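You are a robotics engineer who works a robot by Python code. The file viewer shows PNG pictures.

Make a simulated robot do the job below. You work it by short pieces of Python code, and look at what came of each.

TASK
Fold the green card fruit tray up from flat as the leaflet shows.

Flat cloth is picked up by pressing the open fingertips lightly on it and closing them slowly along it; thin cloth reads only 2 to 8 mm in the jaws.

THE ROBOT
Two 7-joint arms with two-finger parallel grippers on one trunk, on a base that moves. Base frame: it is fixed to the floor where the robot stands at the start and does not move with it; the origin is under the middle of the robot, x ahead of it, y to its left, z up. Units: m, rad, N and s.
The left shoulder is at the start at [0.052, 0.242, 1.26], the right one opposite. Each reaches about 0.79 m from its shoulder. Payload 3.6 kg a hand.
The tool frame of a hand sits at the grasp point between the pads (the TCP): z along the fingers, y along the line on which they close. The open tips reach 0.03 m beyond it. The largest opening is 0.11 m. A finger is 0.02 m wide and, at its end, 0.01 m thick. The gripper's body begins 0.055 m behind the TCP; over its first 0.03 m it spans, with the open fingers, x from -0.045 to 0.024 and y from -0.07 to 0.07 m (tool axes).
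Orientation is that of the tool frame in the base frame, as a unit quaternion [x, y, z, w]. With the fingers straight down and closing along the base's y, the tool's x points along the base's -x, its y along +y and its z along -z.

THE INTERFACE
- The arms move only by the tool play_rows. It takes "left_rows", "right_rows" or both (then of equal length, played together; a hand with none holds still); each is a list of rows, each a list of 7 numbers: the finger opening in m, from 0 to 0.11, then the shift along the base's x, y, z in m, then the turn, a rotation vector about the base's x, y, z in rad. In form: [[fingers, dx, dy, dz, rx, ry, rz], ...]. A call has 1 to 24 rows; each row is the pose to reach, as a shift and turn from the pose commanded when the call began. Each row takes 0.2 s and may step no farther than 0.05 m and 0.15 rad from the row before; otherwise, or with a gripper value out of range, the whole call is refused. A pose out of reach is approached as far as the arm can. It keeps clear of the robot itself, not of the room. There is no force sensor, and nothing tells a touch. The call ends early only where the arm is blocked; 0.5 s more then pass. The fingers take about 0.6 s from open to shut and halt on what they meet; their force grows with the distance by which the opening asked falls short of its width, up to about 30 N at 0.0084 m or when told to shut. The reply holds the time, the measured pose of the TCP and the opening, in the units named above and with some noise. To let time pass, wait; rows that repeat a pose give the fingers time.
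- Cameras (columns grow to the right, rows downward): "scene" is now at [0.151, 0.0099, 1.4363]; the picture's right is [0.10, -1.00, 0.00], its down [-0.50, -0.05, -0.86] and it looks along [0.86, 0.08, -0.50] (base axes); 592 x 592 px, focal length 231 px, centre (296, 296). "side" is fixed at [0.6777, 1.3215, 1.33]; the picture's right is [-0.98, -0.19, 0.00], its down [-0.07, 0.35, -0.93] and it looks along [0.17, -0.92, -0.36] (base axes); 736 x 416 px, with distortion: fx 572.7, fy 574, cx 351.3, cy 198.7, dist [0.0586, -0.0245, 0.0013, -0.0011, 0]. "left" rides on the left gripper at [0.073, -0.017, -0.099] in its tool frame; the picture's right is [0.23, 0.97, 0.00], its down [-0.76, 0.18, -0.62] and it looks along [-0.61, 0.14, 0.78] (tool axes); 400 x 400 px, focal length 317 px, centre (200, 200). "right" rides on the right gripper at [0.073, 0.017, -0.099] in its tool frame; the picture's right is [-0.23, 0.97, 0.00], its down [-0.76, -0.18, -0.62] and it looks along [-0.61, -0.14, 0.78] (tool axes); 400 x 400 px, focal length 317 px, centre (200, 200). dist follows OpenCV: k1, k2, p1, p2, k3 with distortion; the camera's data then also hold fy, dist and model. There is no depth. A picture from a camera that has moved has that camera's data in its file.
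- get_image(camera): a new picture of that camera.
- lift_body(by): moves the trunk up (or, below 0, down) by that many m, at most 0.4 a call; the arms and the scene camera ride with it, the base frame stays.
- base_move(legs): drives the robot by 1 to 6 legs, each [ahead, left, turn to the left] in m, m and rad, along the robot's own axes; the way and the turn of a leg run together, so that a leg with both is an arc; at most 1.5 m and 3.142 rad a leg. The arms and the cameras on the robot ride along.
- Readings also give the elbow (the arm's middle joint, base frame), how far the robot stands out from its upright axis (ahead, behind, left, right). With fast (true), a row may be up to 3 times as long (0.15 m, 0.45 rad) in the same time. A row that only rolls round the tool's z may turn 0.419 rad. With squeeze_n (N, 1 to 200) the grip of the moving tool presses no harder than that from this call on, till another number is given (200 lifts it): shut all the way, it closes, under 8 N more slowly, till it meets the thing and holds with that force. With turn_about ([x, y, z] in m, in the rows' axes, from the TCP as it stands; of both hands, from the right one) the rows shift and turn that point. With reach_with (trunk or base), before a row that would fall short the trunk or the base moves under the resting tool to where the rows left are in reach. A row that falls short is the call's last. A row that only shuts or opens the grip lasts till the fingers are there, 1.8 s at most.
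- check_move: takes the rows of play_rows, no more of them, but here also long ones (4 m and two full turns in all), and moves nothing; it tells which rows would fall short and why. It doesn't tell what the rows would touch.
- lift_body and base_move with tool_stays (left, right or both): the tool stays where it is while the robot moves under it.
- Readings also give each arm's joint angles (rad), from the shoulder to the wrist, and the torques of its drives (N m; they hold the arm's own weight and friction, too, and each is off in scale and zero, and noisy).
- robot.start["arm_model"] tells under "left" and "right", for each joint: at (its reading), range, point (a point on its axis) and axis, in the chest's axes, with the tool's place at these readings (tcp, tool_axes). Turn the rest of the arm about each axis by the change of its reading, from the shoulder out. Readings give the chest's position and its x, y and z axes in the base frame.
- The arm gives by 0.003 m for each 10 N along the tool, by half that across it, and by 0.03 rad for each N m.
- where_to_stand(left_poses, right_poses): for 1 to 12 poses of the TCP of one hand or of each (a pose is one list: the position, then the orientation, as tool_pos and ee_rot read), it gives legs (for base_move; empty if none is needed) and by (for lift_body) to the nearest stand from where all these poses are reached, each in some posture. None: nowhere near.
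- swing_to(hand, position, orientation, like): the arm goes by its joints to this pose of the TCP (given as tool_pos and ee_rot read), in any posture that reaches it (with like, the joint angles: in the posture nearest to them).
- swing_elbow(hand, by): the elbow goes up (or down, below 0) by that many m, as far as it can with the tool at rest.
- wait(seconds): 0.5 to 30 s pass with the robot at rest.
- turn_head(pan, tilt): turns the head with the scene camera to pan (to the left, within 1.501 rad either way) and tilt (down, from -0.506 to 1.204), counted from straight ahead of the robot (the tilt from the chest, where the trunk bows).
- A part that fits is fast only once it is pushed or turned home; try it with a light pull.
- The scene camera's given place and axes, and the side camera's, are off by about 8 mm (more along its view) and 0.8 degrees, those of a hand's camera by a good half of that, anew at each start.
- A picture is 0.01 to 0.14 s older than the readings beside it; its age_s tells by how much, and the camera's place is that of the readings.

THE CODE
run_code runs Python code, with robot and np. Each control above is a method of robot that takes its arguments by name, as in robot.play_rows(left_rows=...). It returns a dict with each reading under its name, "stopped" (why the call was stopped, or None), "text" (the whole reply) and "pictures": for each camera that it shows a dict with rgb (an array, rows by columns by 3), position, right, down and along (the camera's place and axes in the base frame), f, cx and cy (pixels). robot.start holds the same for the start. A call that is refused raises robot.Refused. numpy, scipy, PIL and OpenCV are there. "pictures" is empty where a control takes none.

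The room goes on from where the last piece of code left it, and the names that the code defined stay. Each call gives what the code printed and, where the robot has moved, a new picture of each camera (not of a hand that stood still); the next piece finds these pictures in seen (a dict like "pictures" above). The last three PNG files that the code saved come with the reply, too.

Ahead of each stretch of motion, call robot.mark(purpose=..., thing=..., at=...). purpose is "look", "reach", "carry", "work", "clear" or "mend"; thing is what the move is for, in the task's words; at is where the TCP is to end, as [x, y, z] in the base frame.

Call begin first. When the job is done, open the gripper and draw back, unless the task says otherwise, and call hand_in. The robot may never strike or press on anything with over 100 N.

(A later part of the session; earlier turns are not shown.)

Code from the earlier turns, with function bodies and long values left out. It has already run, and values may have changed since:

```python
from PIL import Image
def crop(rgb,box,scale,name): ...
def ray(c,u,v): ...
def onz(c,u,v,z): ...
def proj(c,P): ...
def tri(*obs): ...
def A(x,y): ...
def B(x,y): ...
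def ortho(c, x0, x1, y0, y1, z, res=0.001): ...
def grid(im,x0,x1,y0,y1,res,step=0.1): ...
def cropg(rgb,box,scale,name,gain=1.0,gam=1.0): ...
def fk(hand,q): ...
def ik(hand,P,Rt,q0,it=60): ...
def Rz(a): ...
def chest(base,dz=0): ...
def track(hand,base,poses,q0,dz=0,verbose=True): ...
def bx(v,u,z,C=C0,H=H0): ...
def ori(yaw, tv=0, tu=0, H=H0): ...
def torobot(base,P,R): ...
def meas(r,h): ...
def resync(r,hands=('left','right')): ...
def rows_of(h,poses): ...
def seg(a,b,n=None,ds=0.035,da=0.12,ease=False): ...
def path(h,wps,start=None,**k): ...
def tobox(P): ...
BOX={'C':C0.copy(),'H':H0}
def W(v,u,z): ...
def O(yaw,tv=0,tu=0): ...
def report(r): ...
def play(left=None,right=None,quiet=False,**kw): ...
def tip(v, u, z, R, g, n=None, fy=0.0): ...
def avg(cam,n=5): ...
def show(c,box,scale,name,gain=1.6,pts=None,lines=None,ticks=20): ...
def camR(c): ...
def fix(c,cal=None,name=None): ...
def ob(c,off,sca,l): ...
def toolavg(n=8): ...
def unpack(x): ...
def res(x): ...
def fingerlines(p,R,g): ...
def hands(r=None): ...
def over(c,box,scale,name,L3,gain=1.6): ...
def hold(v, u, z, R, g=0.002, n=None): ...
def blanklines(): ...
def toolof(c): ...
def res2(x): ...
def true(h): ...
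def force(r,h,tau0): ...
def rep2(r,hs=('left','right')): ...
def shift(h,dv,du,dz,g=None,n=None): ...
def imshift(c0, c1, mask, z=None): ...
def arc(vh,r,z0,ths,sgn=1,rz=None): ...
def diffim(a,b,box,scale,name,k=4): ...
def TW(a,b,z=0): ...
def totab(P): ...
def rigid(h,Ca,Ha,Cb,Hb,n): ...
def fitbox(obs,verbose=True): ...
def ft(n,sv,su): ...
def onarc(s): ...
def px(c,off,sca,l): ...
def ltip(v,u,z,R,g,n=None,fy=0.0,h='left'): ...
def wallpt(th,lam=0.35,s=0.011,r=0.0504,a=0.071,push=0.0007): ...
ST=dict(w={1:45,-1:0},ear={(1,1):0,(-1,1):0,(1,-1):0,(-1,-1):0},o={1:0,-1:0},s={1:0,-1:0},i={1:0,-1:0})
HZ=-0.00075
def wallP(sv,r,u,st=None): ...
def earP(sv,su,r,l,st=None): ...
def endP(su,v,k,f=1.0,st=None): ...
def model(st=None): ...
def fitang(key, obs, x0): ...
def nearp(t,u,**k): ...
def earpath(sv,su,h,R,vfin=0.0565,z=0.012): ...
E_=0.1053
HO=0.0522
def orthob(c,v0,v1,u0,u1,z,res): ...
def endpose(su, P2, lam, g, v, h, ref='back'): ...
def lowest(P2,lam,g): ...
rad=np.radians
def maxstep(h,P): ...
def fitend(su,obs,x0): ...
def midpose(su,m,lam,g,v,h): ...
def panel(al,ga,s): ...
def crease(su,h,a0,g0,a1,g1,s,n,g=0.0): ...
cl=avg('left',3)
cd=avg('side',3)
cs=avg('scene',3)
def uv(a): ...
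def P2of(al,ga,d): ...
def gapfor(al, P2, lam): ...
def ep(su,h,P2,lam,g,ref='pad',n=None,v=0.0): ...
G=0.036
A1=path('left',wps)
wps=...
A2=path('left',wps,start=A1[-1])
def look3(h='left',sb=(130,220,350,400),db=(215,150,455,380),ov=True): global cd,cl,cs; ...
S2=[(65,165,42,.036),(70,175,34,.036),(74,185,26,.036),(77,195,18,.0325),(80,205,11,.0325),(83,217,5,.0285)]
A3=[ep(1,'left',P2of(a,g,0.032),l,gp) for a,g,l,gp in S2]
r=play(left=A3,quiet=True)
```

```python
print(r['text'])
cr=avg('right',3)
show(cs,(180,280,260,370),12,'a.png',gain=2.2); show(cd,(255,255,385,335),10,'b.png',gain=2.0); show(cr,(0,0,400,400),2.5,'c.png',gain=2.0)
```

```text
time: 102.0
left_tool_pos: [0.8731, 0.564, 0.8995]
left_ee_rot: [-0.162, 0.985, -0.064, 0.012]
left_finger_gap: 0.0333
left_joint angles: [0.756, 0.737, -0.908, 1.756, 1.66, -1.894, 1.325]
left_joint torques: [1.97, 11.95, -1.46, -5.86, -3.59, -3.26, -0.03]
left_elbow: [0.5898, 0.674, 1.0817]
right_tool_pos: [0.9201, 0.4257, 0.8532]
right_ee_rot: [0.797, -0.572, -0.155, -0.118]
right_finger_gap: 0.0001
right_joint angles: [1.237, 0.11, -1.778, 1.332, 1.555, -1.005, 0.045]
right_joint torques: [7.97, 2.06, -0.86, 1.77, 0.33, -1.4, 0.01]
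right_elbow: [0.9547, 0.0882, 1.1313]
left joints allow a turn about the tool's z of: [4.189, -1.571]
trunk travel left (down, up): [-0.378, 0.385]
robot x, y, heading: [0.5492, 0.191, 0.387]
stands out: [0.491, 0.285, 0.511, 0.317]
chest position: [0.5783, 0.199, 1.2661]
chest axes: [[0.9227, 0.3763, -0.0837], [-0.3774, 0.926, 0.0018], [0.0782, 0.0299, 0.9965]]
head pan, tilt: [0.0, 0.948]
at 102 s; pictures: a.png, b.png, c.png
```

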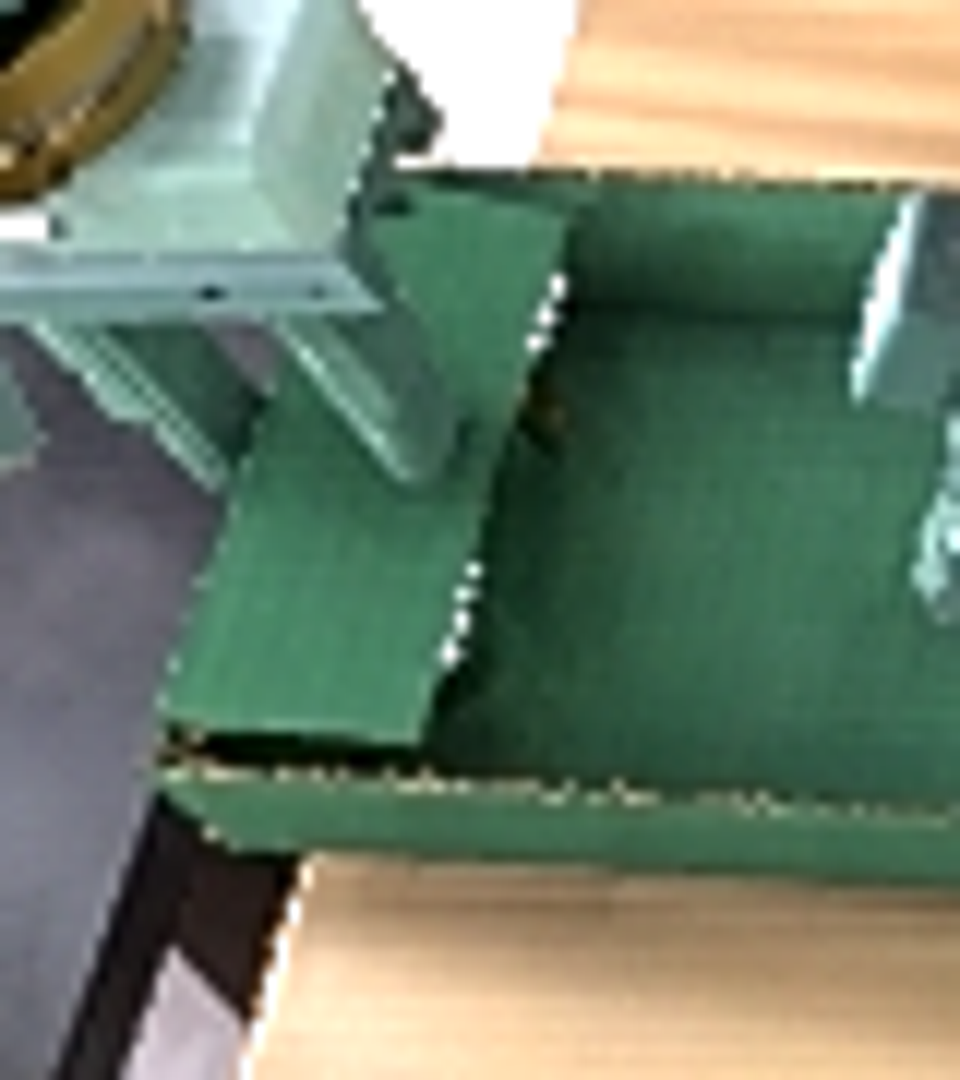

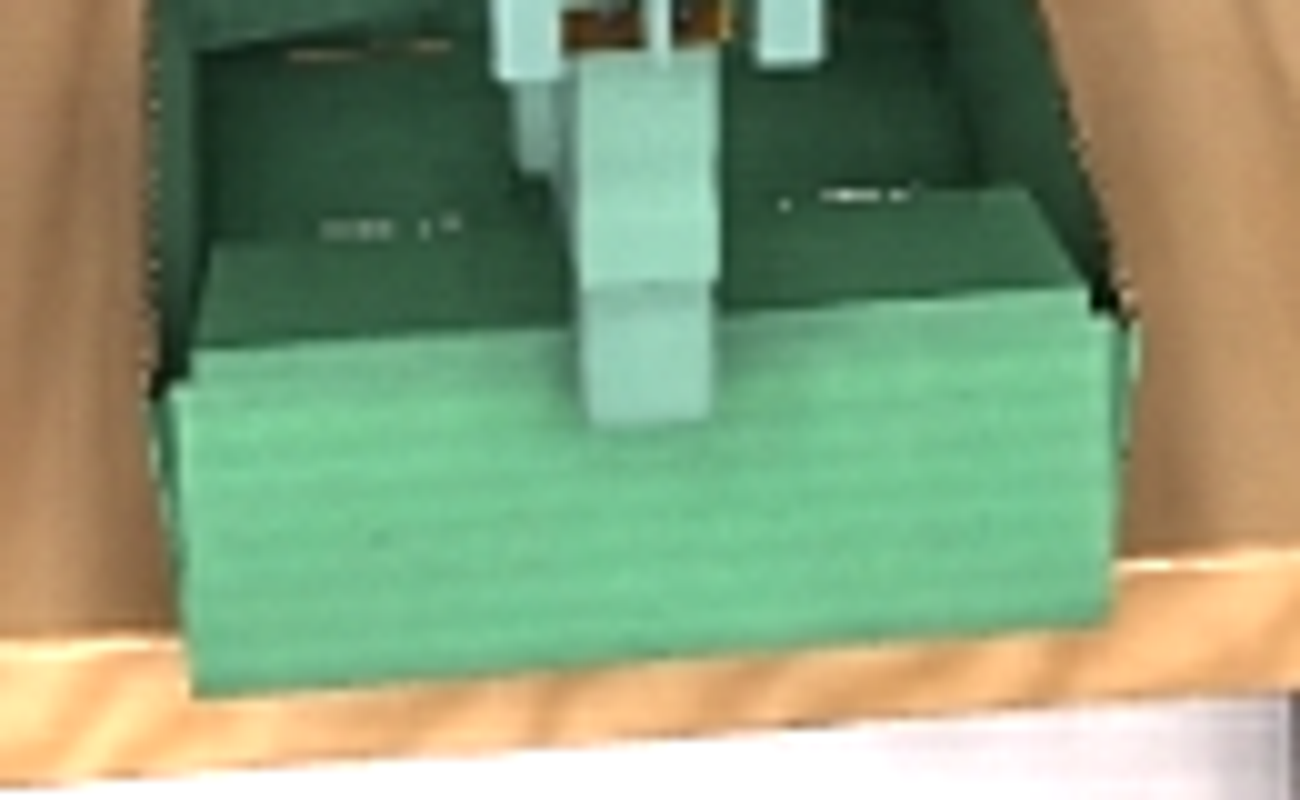

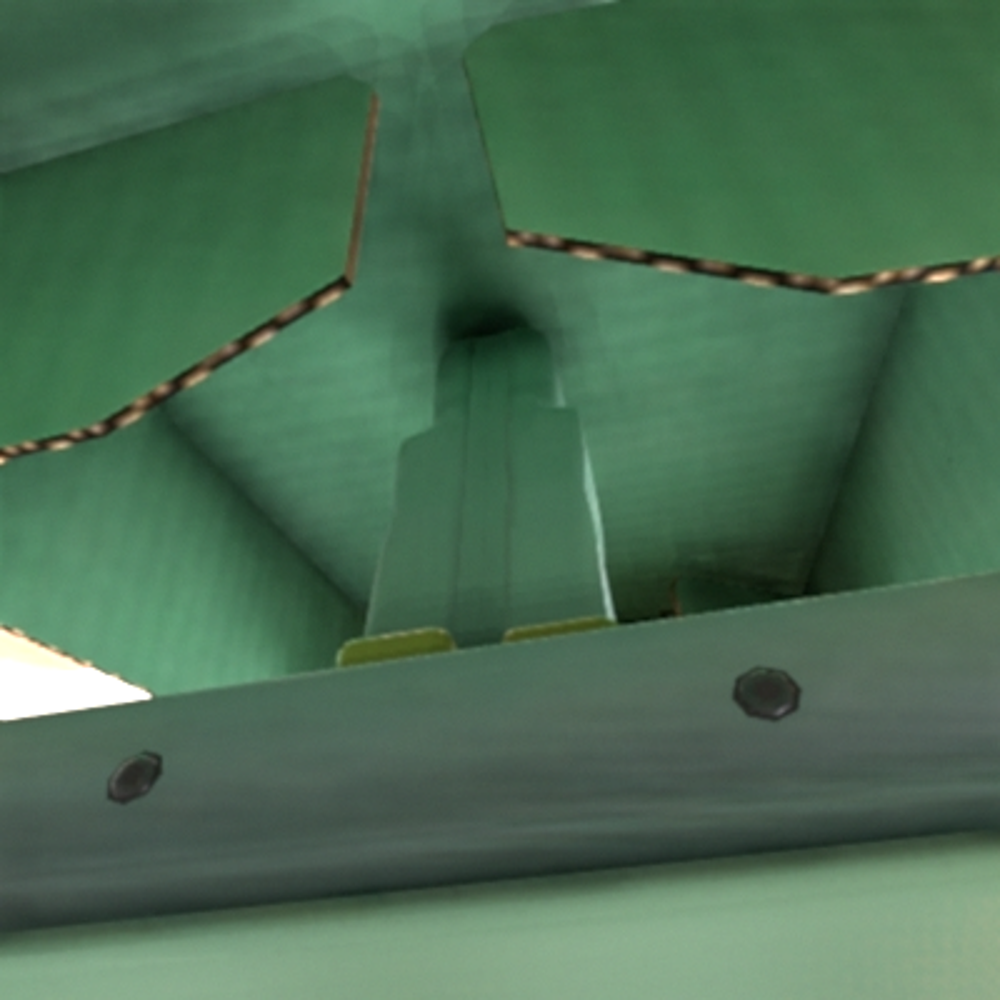

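```python
print('ear tip',np.round(tobox(onz(fix(cs),[(225.4,314.2)],BOX['C'][2]+0.02)[0] if False else BOX['C'])*1000))
for e in (115,125,135,145):
    ST['ear'][(1,1)]=e
    print(e,[np.round(proj(fix(cs),W(*earP(1,1,r_,0.0662)))[0],1) for r_ in (0.006,0.0348)],[np.round(proj(fix(cr),W(*earP(1,1,r_,0.0662)))[0],1) for r_ in (0.006,0.0348)])
for al,ga,lam in [(90,146,43),(90,155,38),(90,165,31),(90,175,24),(90,185,17),(90,195,11),(90,205,6),(90,217,2),(90,230,0),(90,243,0),(90,256,0),(90,270,0)]:
    P2=P2of(al,ga,0.032); g,r_=gapfor(al,P2,lam)
    print(al,ga,lam,'P2',np.round(P2*1000,1),'g',round(g*1000,1),'r',round(r_*1000,1))
```

```text
ear tip [0. 0. 0.]
115 [array([217.2, 321.6]), array([214.3, 315.8])] [array([221.6, 252.5]), array([223.5, 289.7])]
125 [array([221.3, 320. ]), array([218.6, 314.2])] [array([212. , 248.9]), array([213.4, 287.1])]
135 [array([225.1, 317.9]), array([222.5, 312. ])] [array([199.9, 245.8]), array([200.6, 285. ])]
145 [array([228.5, 315.4]), array([226.1, 309.5])] [array([185.8, 243.5]), array([185.6, 283.3])]
90 146 43 P2 [77.  74.1] g 39.7 r 47.8
90 155 38 P2 [74.1 69.6] g 40.6 r 45.4
90 165 31 P2 [71.7 64.2] g 40.0 r 44.3
90 175 24 P2 [70.3 58.5] g 39.1 r 43.3
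90 185 17 P2 [69.9 52.6] g 37.8 r 42.3
90 195 11 P2 [70.5 46.8] g 36.2 r 40.6
90 205 6 P2 [72.  41.1] g 34.2 r 38.3
90 217 2 P2 [75.1 34.9] g 31.0 r 34.6
90 230 0 P2 [79.7 29. ] g 26.3 r 29.8
90 243 0 P2 [85.5 24.4] g 20.5 r 25.1
90 256 0 P2 [92.2 21.2] g 13.9 r 21.9
90 270 0 P2 [99.9 19.5] g 6.2 r 20.2
at 102 s; pictures: none, as the robot has not moved
```

```python
S3=[(89,195,12,.037),(90,180,20,.037),(90,168,28,.041),(90,158,36,.041),(90,150,41,.041),(90,144,45,.041)]
A4=[ep(1,'left',P2of(a,g,0.032),l,gp) for a,g,l,gp in S3]
print(maxstep('left',A4))
robot.mark(purpose='mend',thing='left inner wall, let up off the swung-in ears',at=A4[-1][0].tolist())
r=play(left=A4,quiet=True); rep2(r)
ST['o'][1]=90; ST['s'][1]=ST['i'][1]=29; ST['w']={1:71,-1:71}; ST['ear'][(1,1)]=ST['ear'][(-1,1)]=98
look3()
```

```text
[0.009 0.14 ]
left cmd [ 2.7 92.2 60.6] read [-1.5 92.4 60.8] cam [ 0.1 91.6 61. ] rot [-0.    -0.003 -0.004] F [ 20.5 -16.2 -11.5] gap 0.0411
right cmd [ -1.  -43.   -3.3] read [  2.2 -43.5   4.6] cam [  1.6 -44.3   2.9] rot [ 0.006 -0.005 -0.004] F [ 0.4 -5.7 25.6] gap 0.0001
at 104 s; pictures: scene, left, side, c.png, a.png, b.png
```

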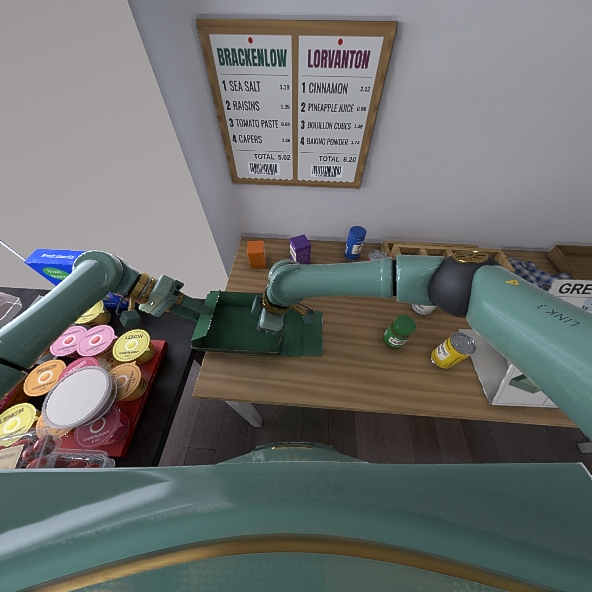

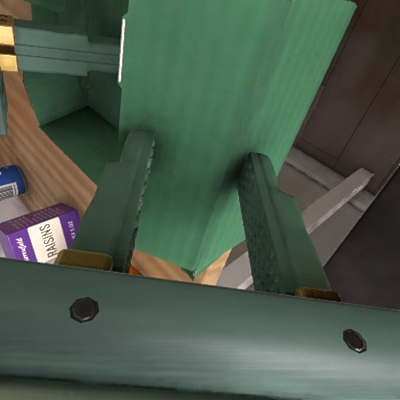

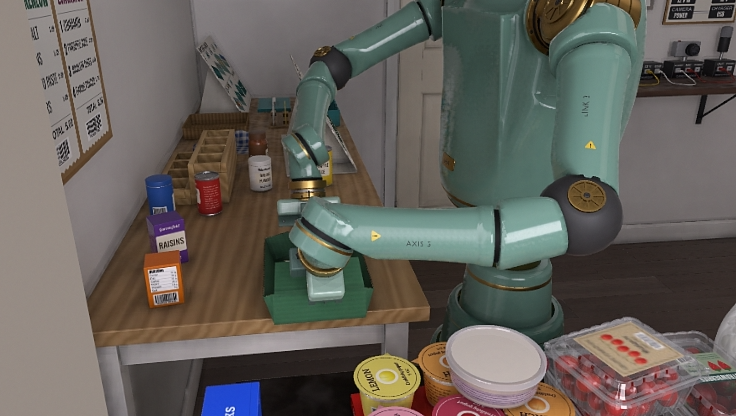

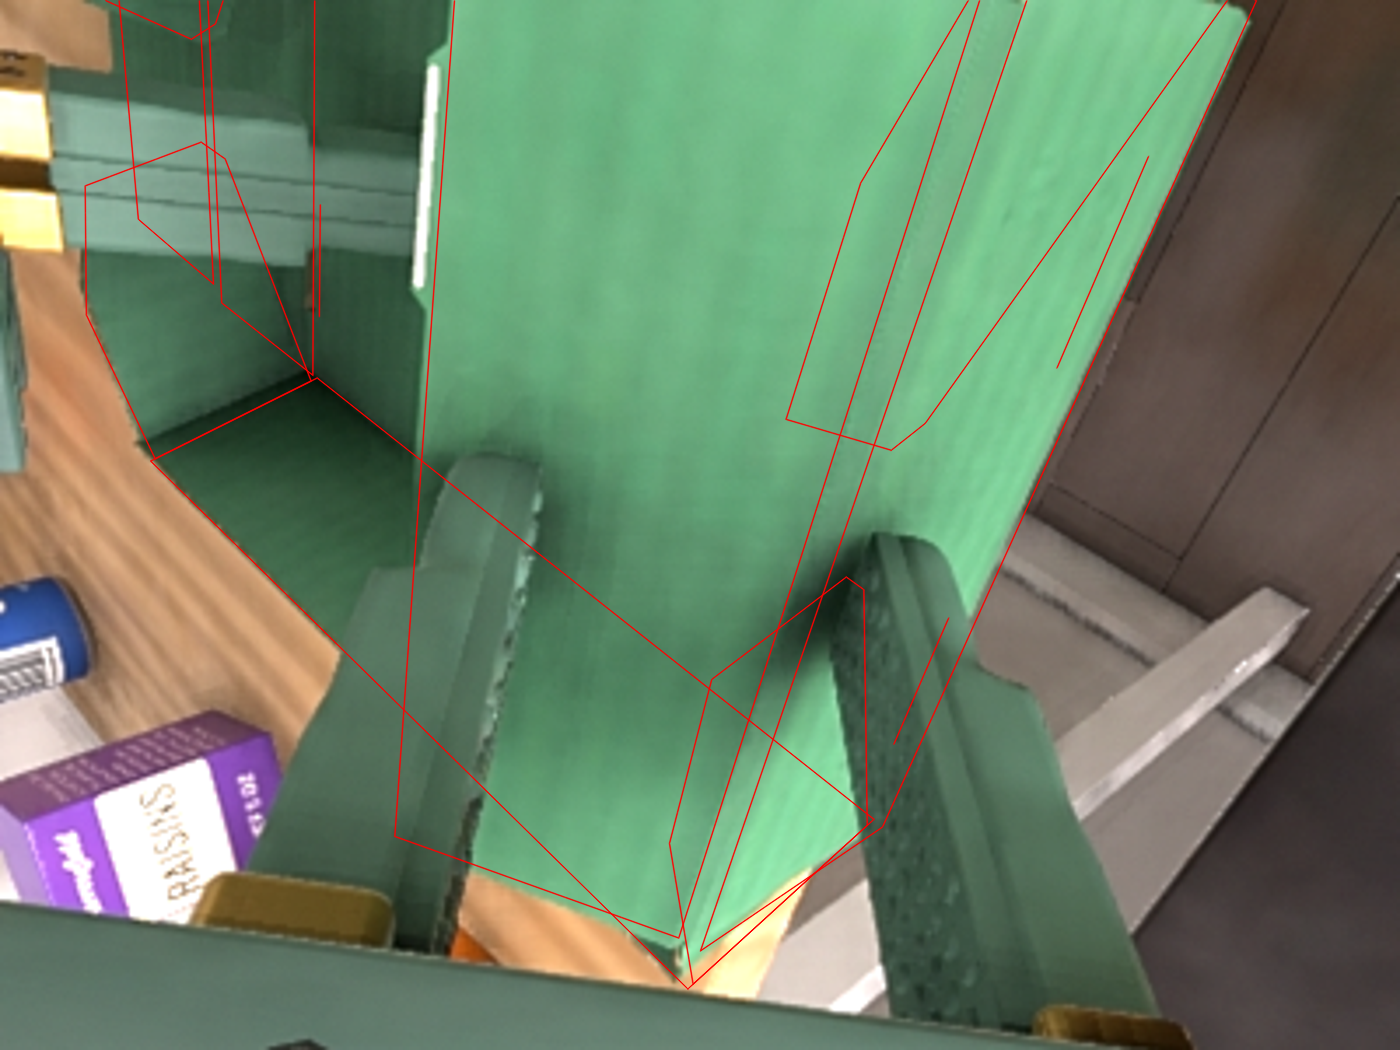

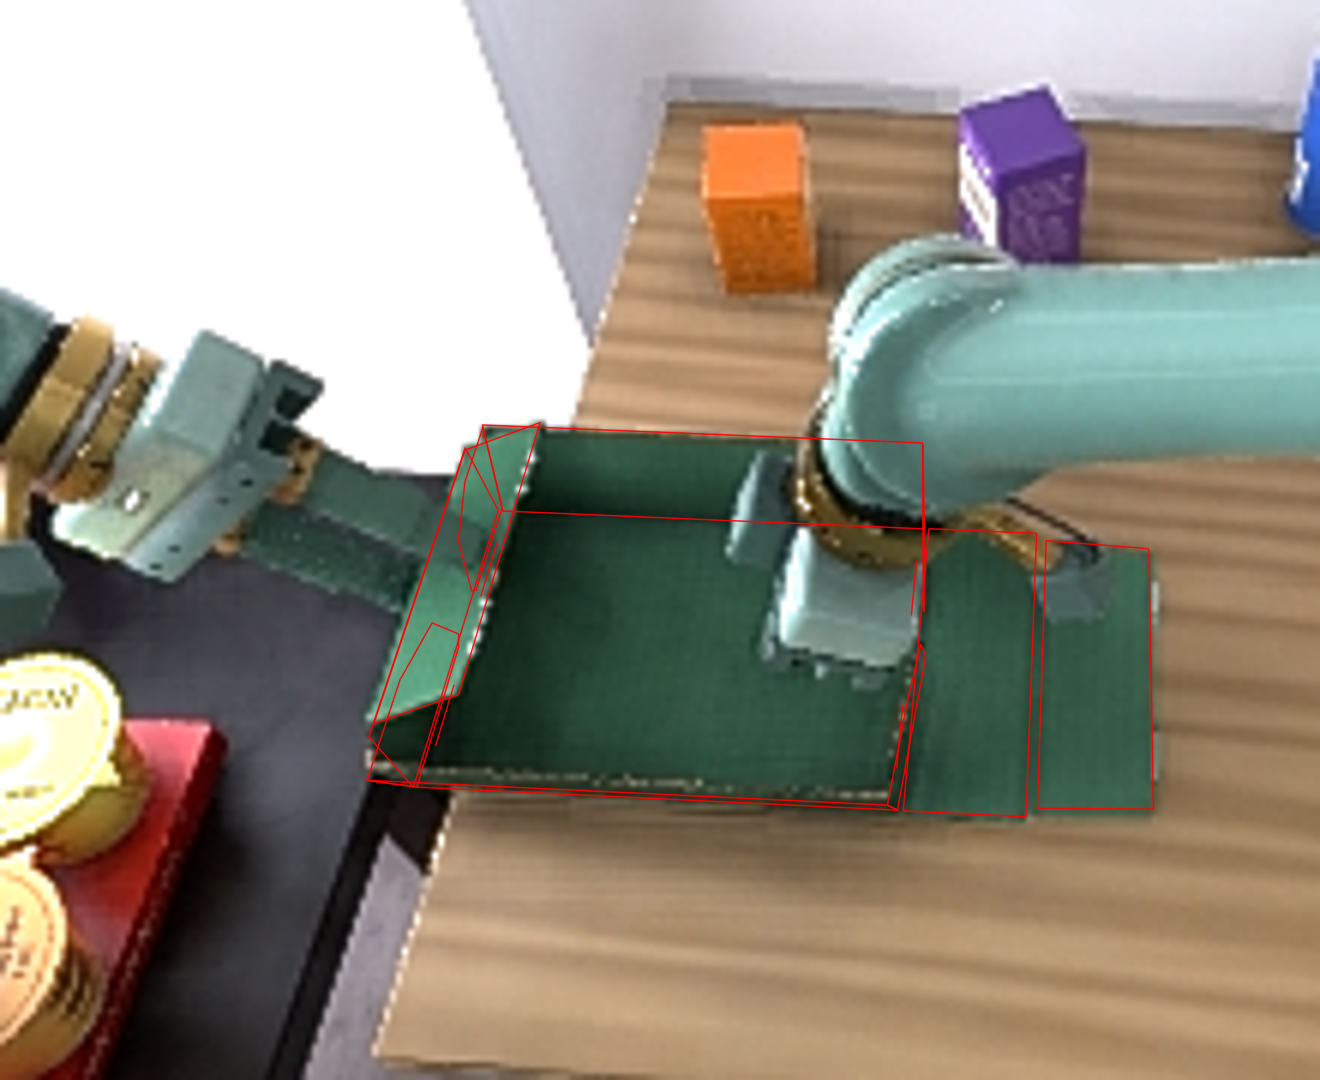

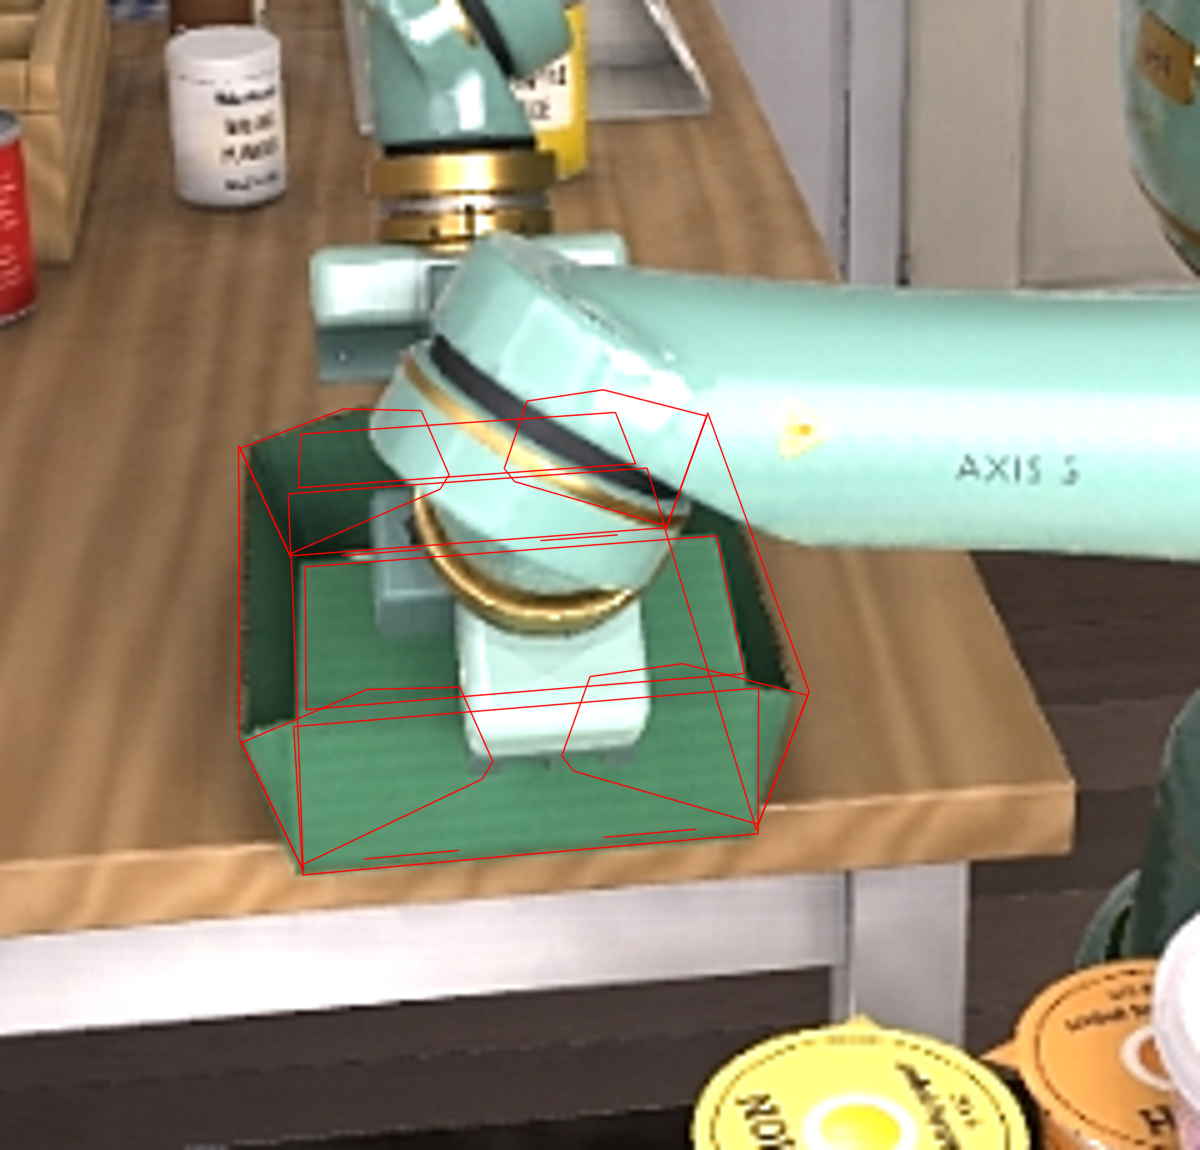

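```python
cs=avg('scene',8); cr=avg('right',3)
def enh(c,box,scale,name,lo=0,hi=90,L3=None):
    c2=dict(c); a=(c['rgb'].astype(float)-lo)/(hi-lo); c2['rgb']=(np.clip(a,0,1)**0.8*255).astype(np.uint8)
    if L3 is None: show(c2,box,scale,name,1.0)
    else: over(c2,box,scale,name,L3,1.0)
enh(cs,(180,280,250,365),13,'a.png',0,70)
ST['w']={1:74,-1:77}
enh(cs,(180,280,250,365),13,'b.png',0,70,model())
enh(cr,(100,150,400,300),4,'c.png',0,90,model())
```

```text
at 104 s; pictures: a.png, b.png, c.png
```

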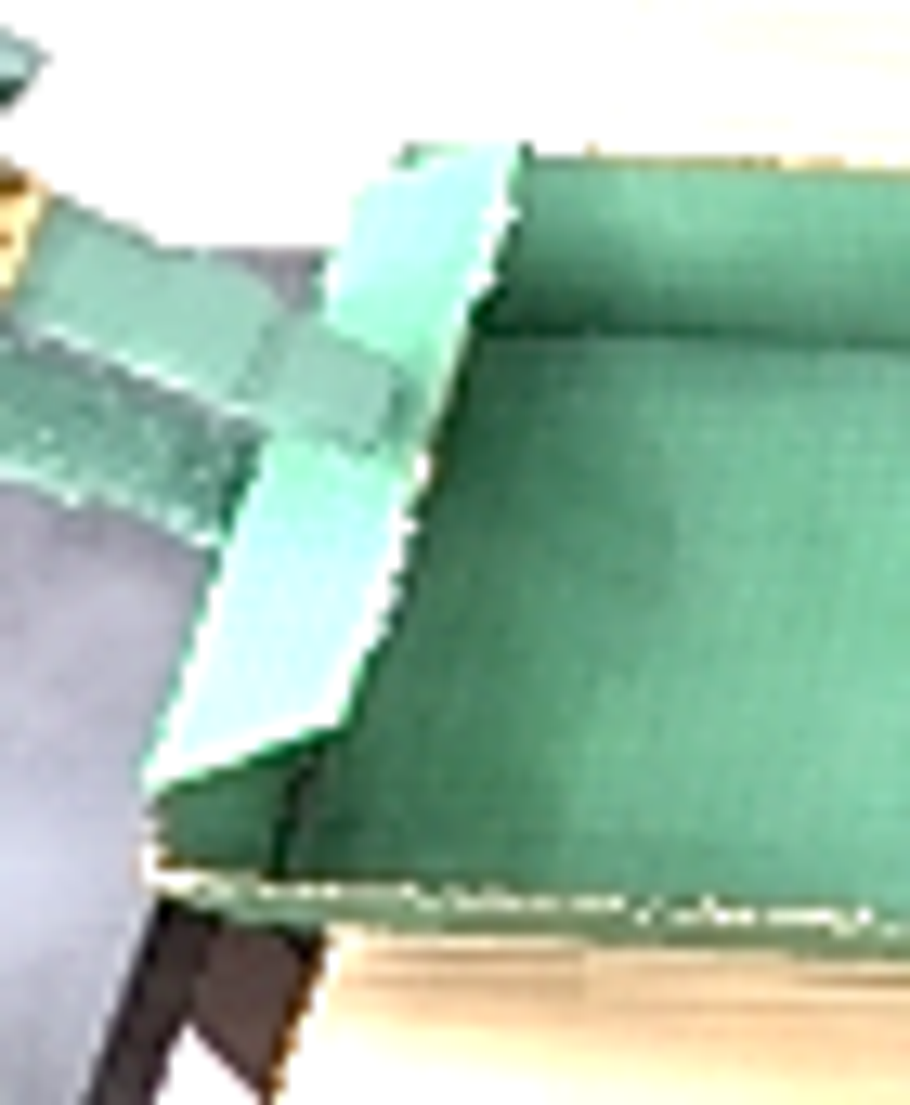

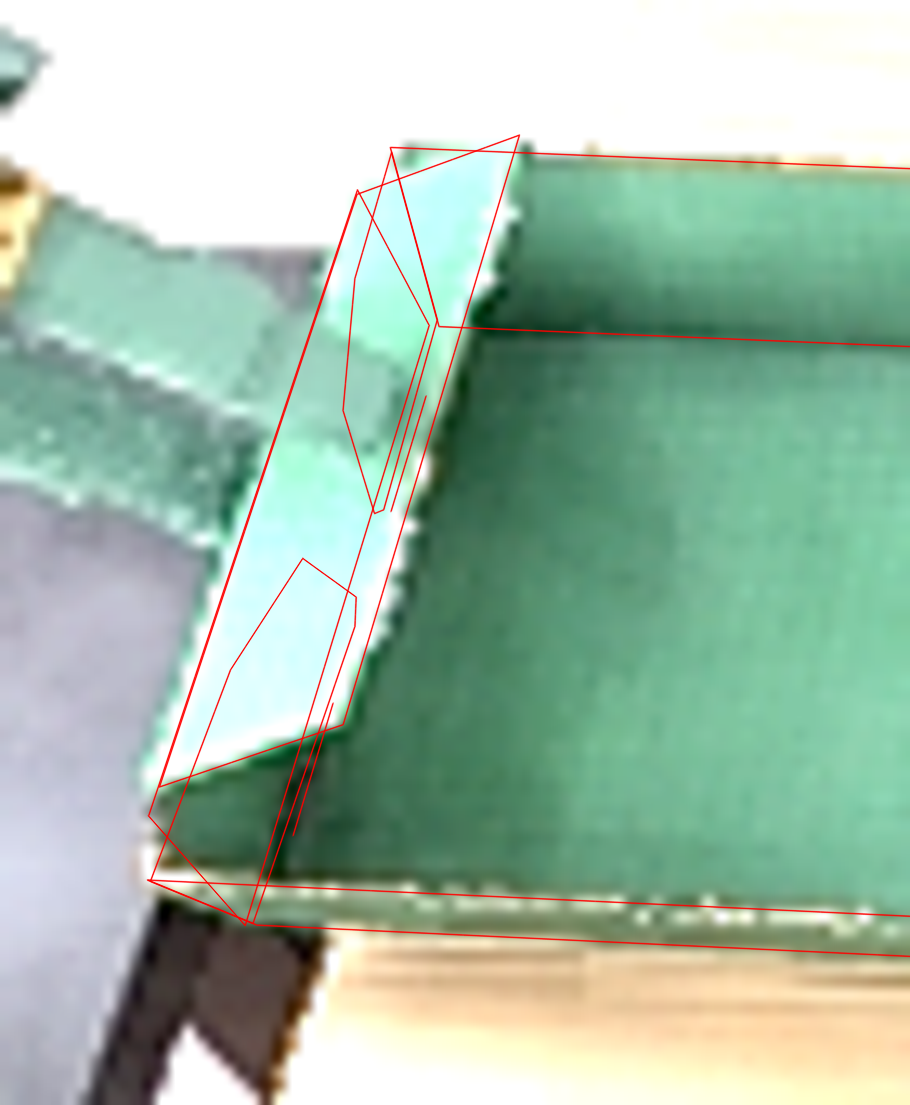

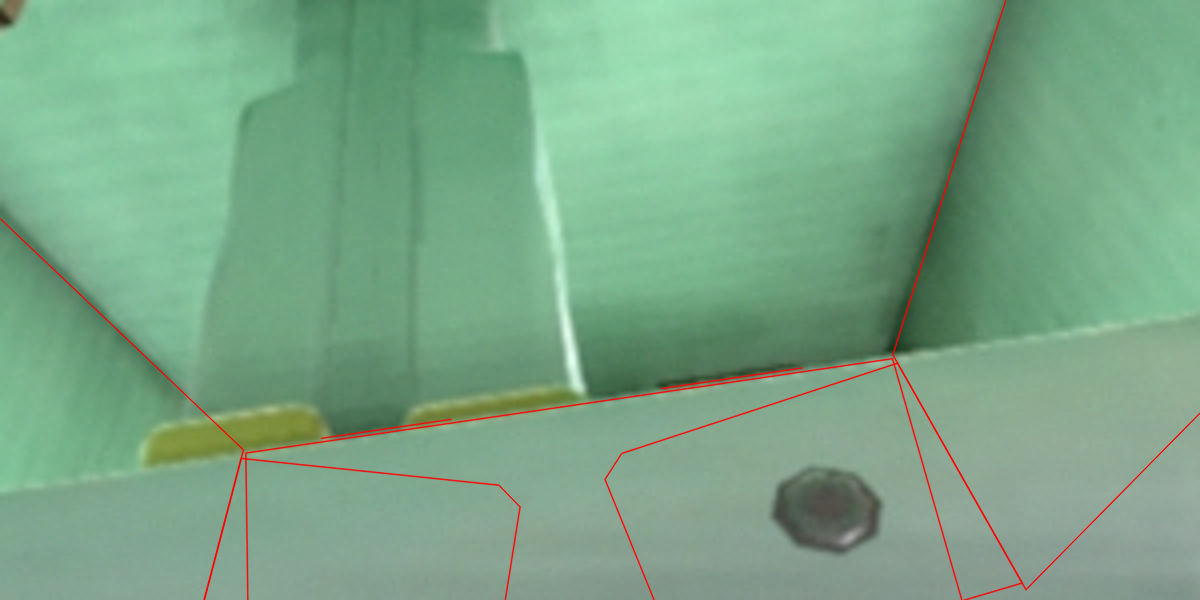

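```python
S4=[(89,153,39,.041),(89,163,32,.041),(89,173,25,.041),(89,183,18,.0375),(89,193,12,.0375),(89,203,7,.034)]
A5=[ep(1,'left',P2of(a,g,0.032),l,gp) for a,g,l,gp in S4]
print(maxstep('left',A5),[round(gapfor(a,P2of(a,g,0.032),l)[0]*1000,1) for a,g,l,gp in S4])
robot.mark(purpose='work',thing='left inner wall, rolled over the ears',at=A5[-1][0].tolist())
r=play(left=A5,quiet=True); rep2(r)
ST['o'][1]=89; ST['s'][1]=ST['i'][1]=57; ST['w']={1:85,-1:85}; ST['ear'][(1,1)]=ST['ear'][(-1,1)]=95
look3()
```

```text
[0.005 0.122] [np.float64(40.2), np.float64(39.8), np.float64(39.0), np.float64(37.8), np.float64(36.4), np.float64(34.4)]
left cmd [ 2.7 89.4 40.2] read [-0.1 89.2 53.1] cam [ 1.  89.3 51.4] rot [-0.02  -0.007 -0.006] F [ 1.7 -7.7 24. ] gap 0.0346
right cmd [ -1.  -43.   -3.3] read [  2.4 -43.6   4.6] cam [  0.9 -44.1   3.8] rot [ 0.008 -0.011 -0.005] F [ 4.6 -3.  22.9] gap 0.0001
at 107 s; pictures: scene, left, side, c.png, a.png, b.png
```

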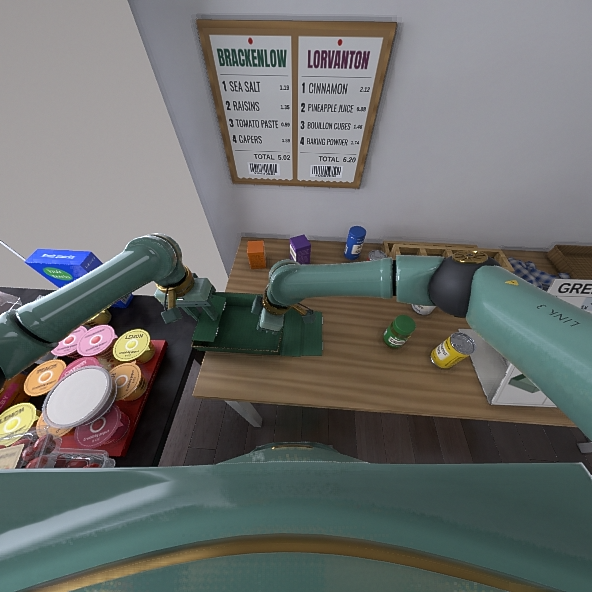

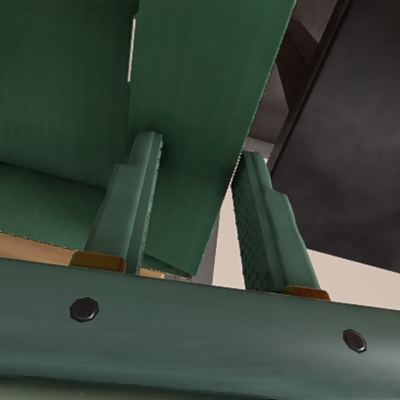

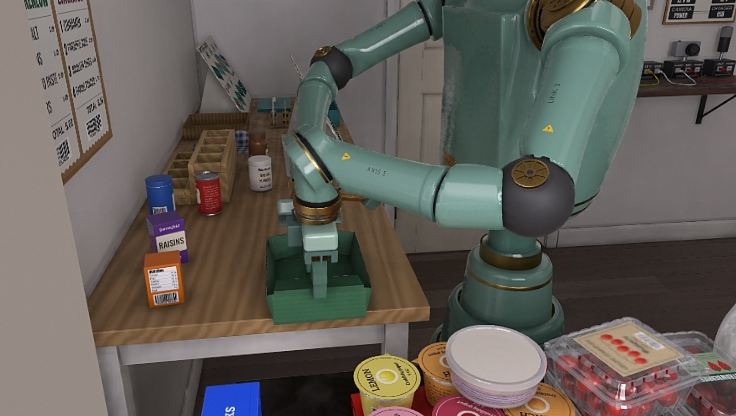

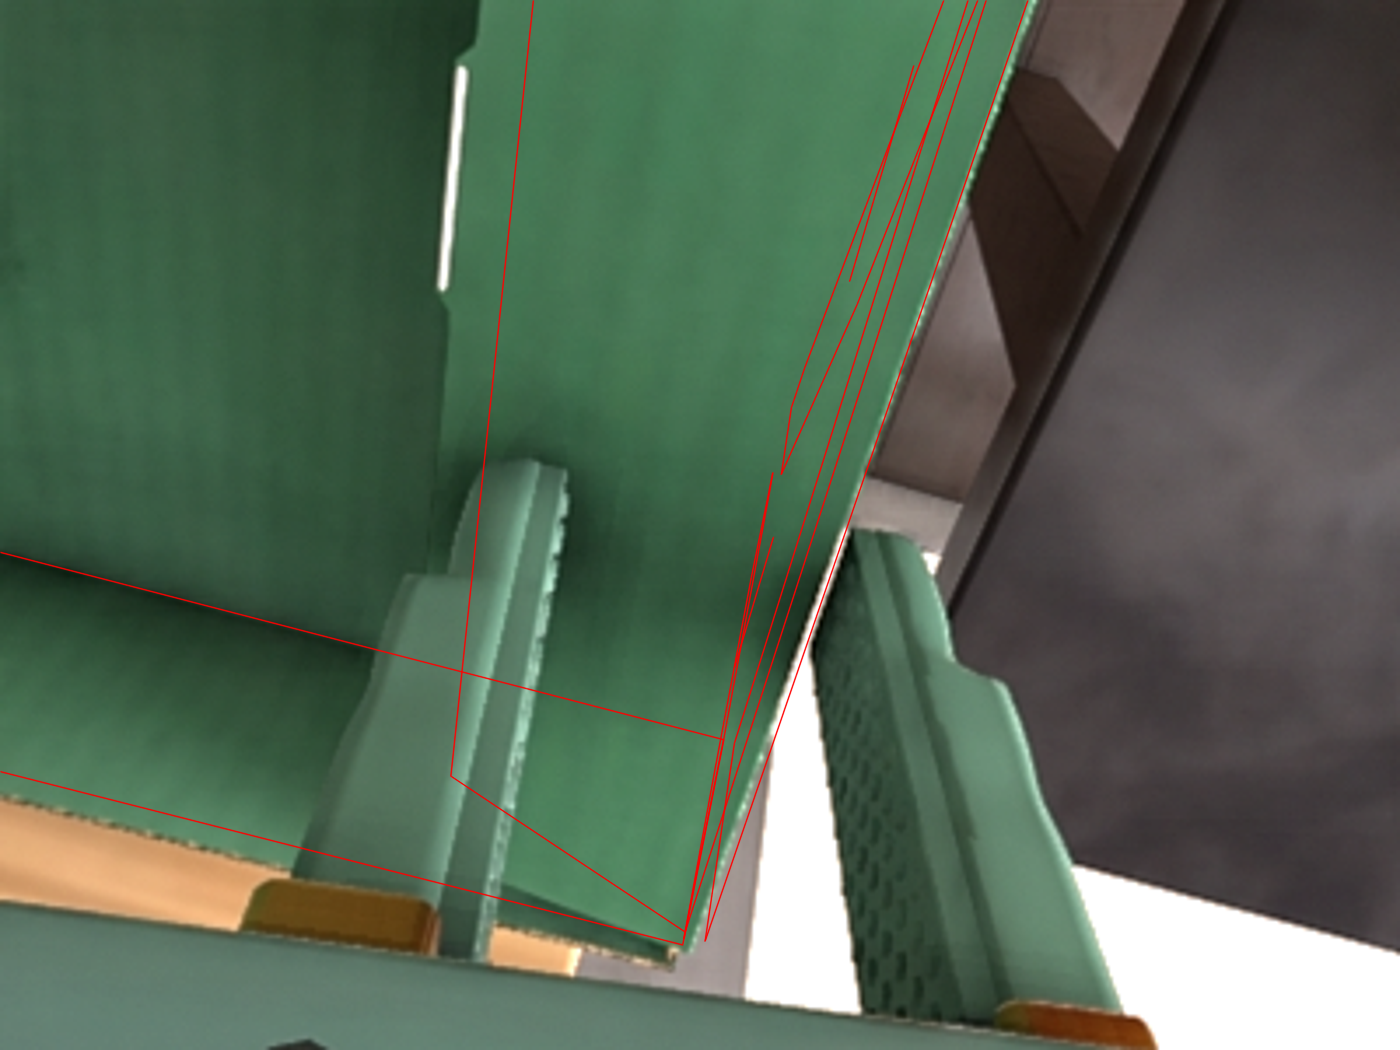

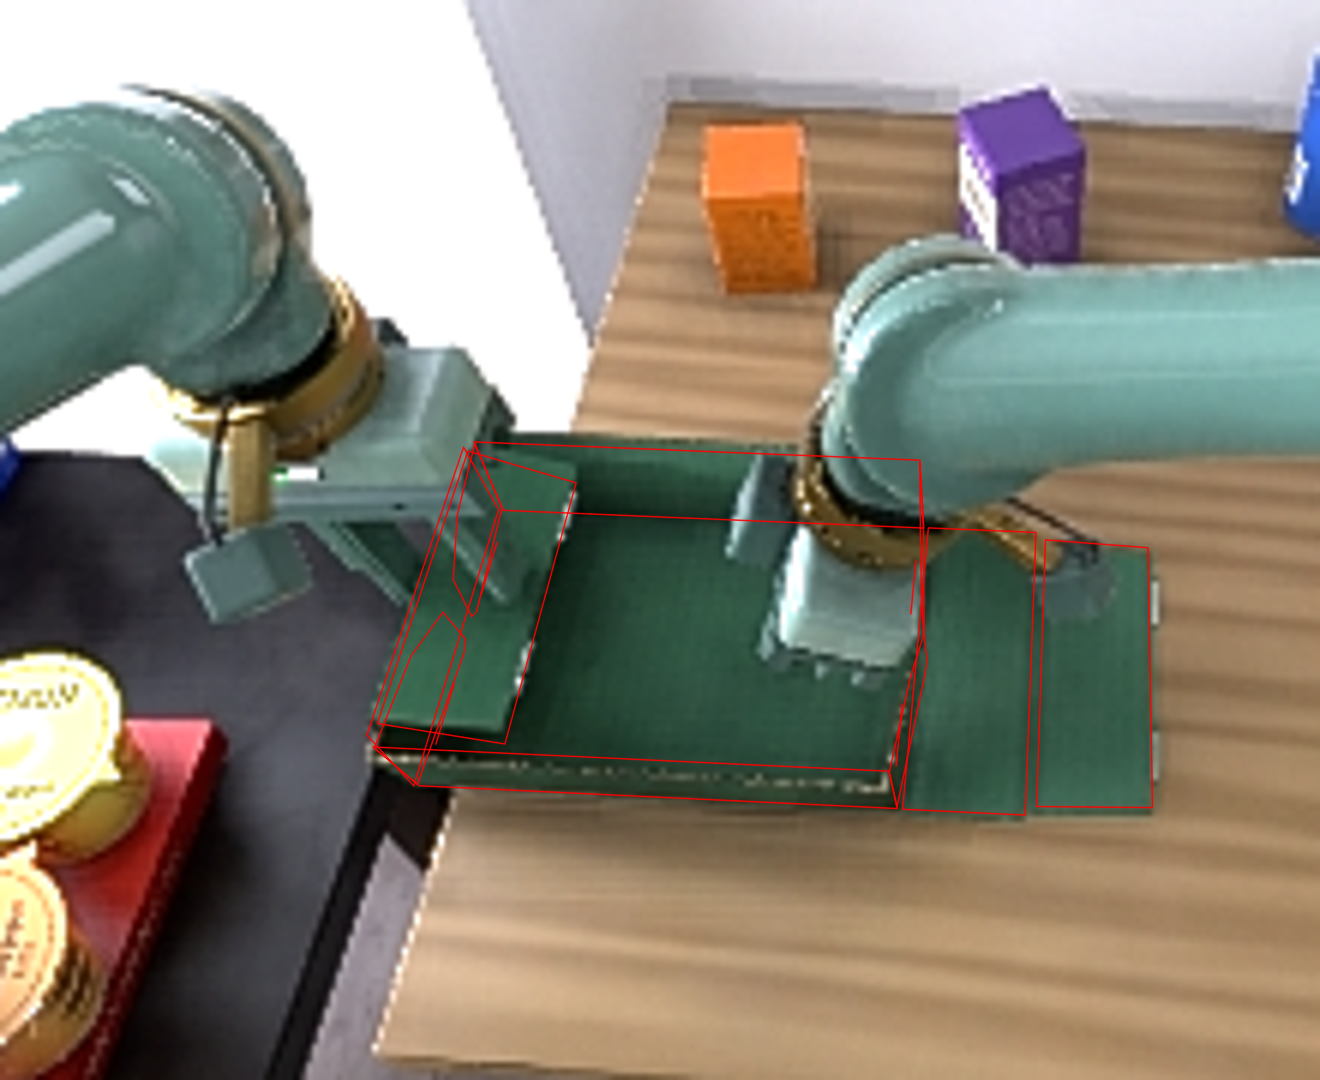

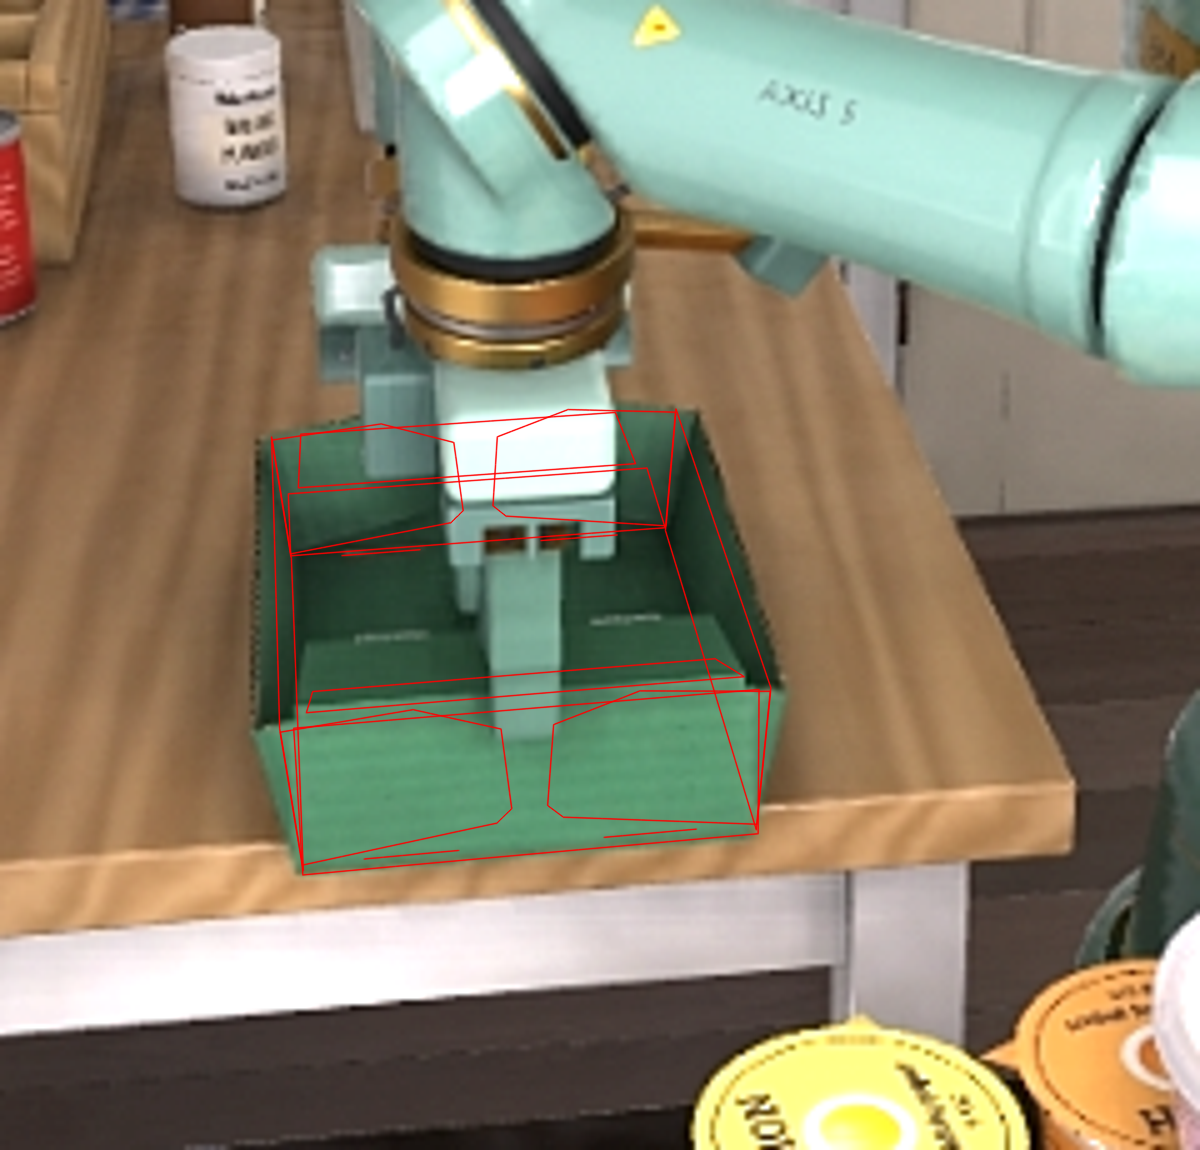

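```python
cs=avg('scene',8); cr=avg('right',4); cd=avg('side',8); cl=avg('left',5)
enh(cs,(180,280,250,365),13,'a.png',0,70)
show(cd,(255,260,385,335),10,'b.png',gain=2.0)
a=np.clip(cl['rgb']*2.2,0,255).astype(np.uint8); im1=Image.fromarray(a).crop((140,220,240,290)).resize((1000,700),Image.BICUBIC)
a=np.clip(cr['rgb']*3.0,0,255).astype(np.uint8); im2=Image.fromarray(a).crop((230,200,355,262)).resize((1000,496),Image.BICUBIC)
im=Image.new('RGB',(1000,1196)); im.paste(im1,(0,0)); im.paste(im2,(0,700)); im.save('c.png')
```

```text
at 108 s; pictures: a.png, b.png, c.png
```

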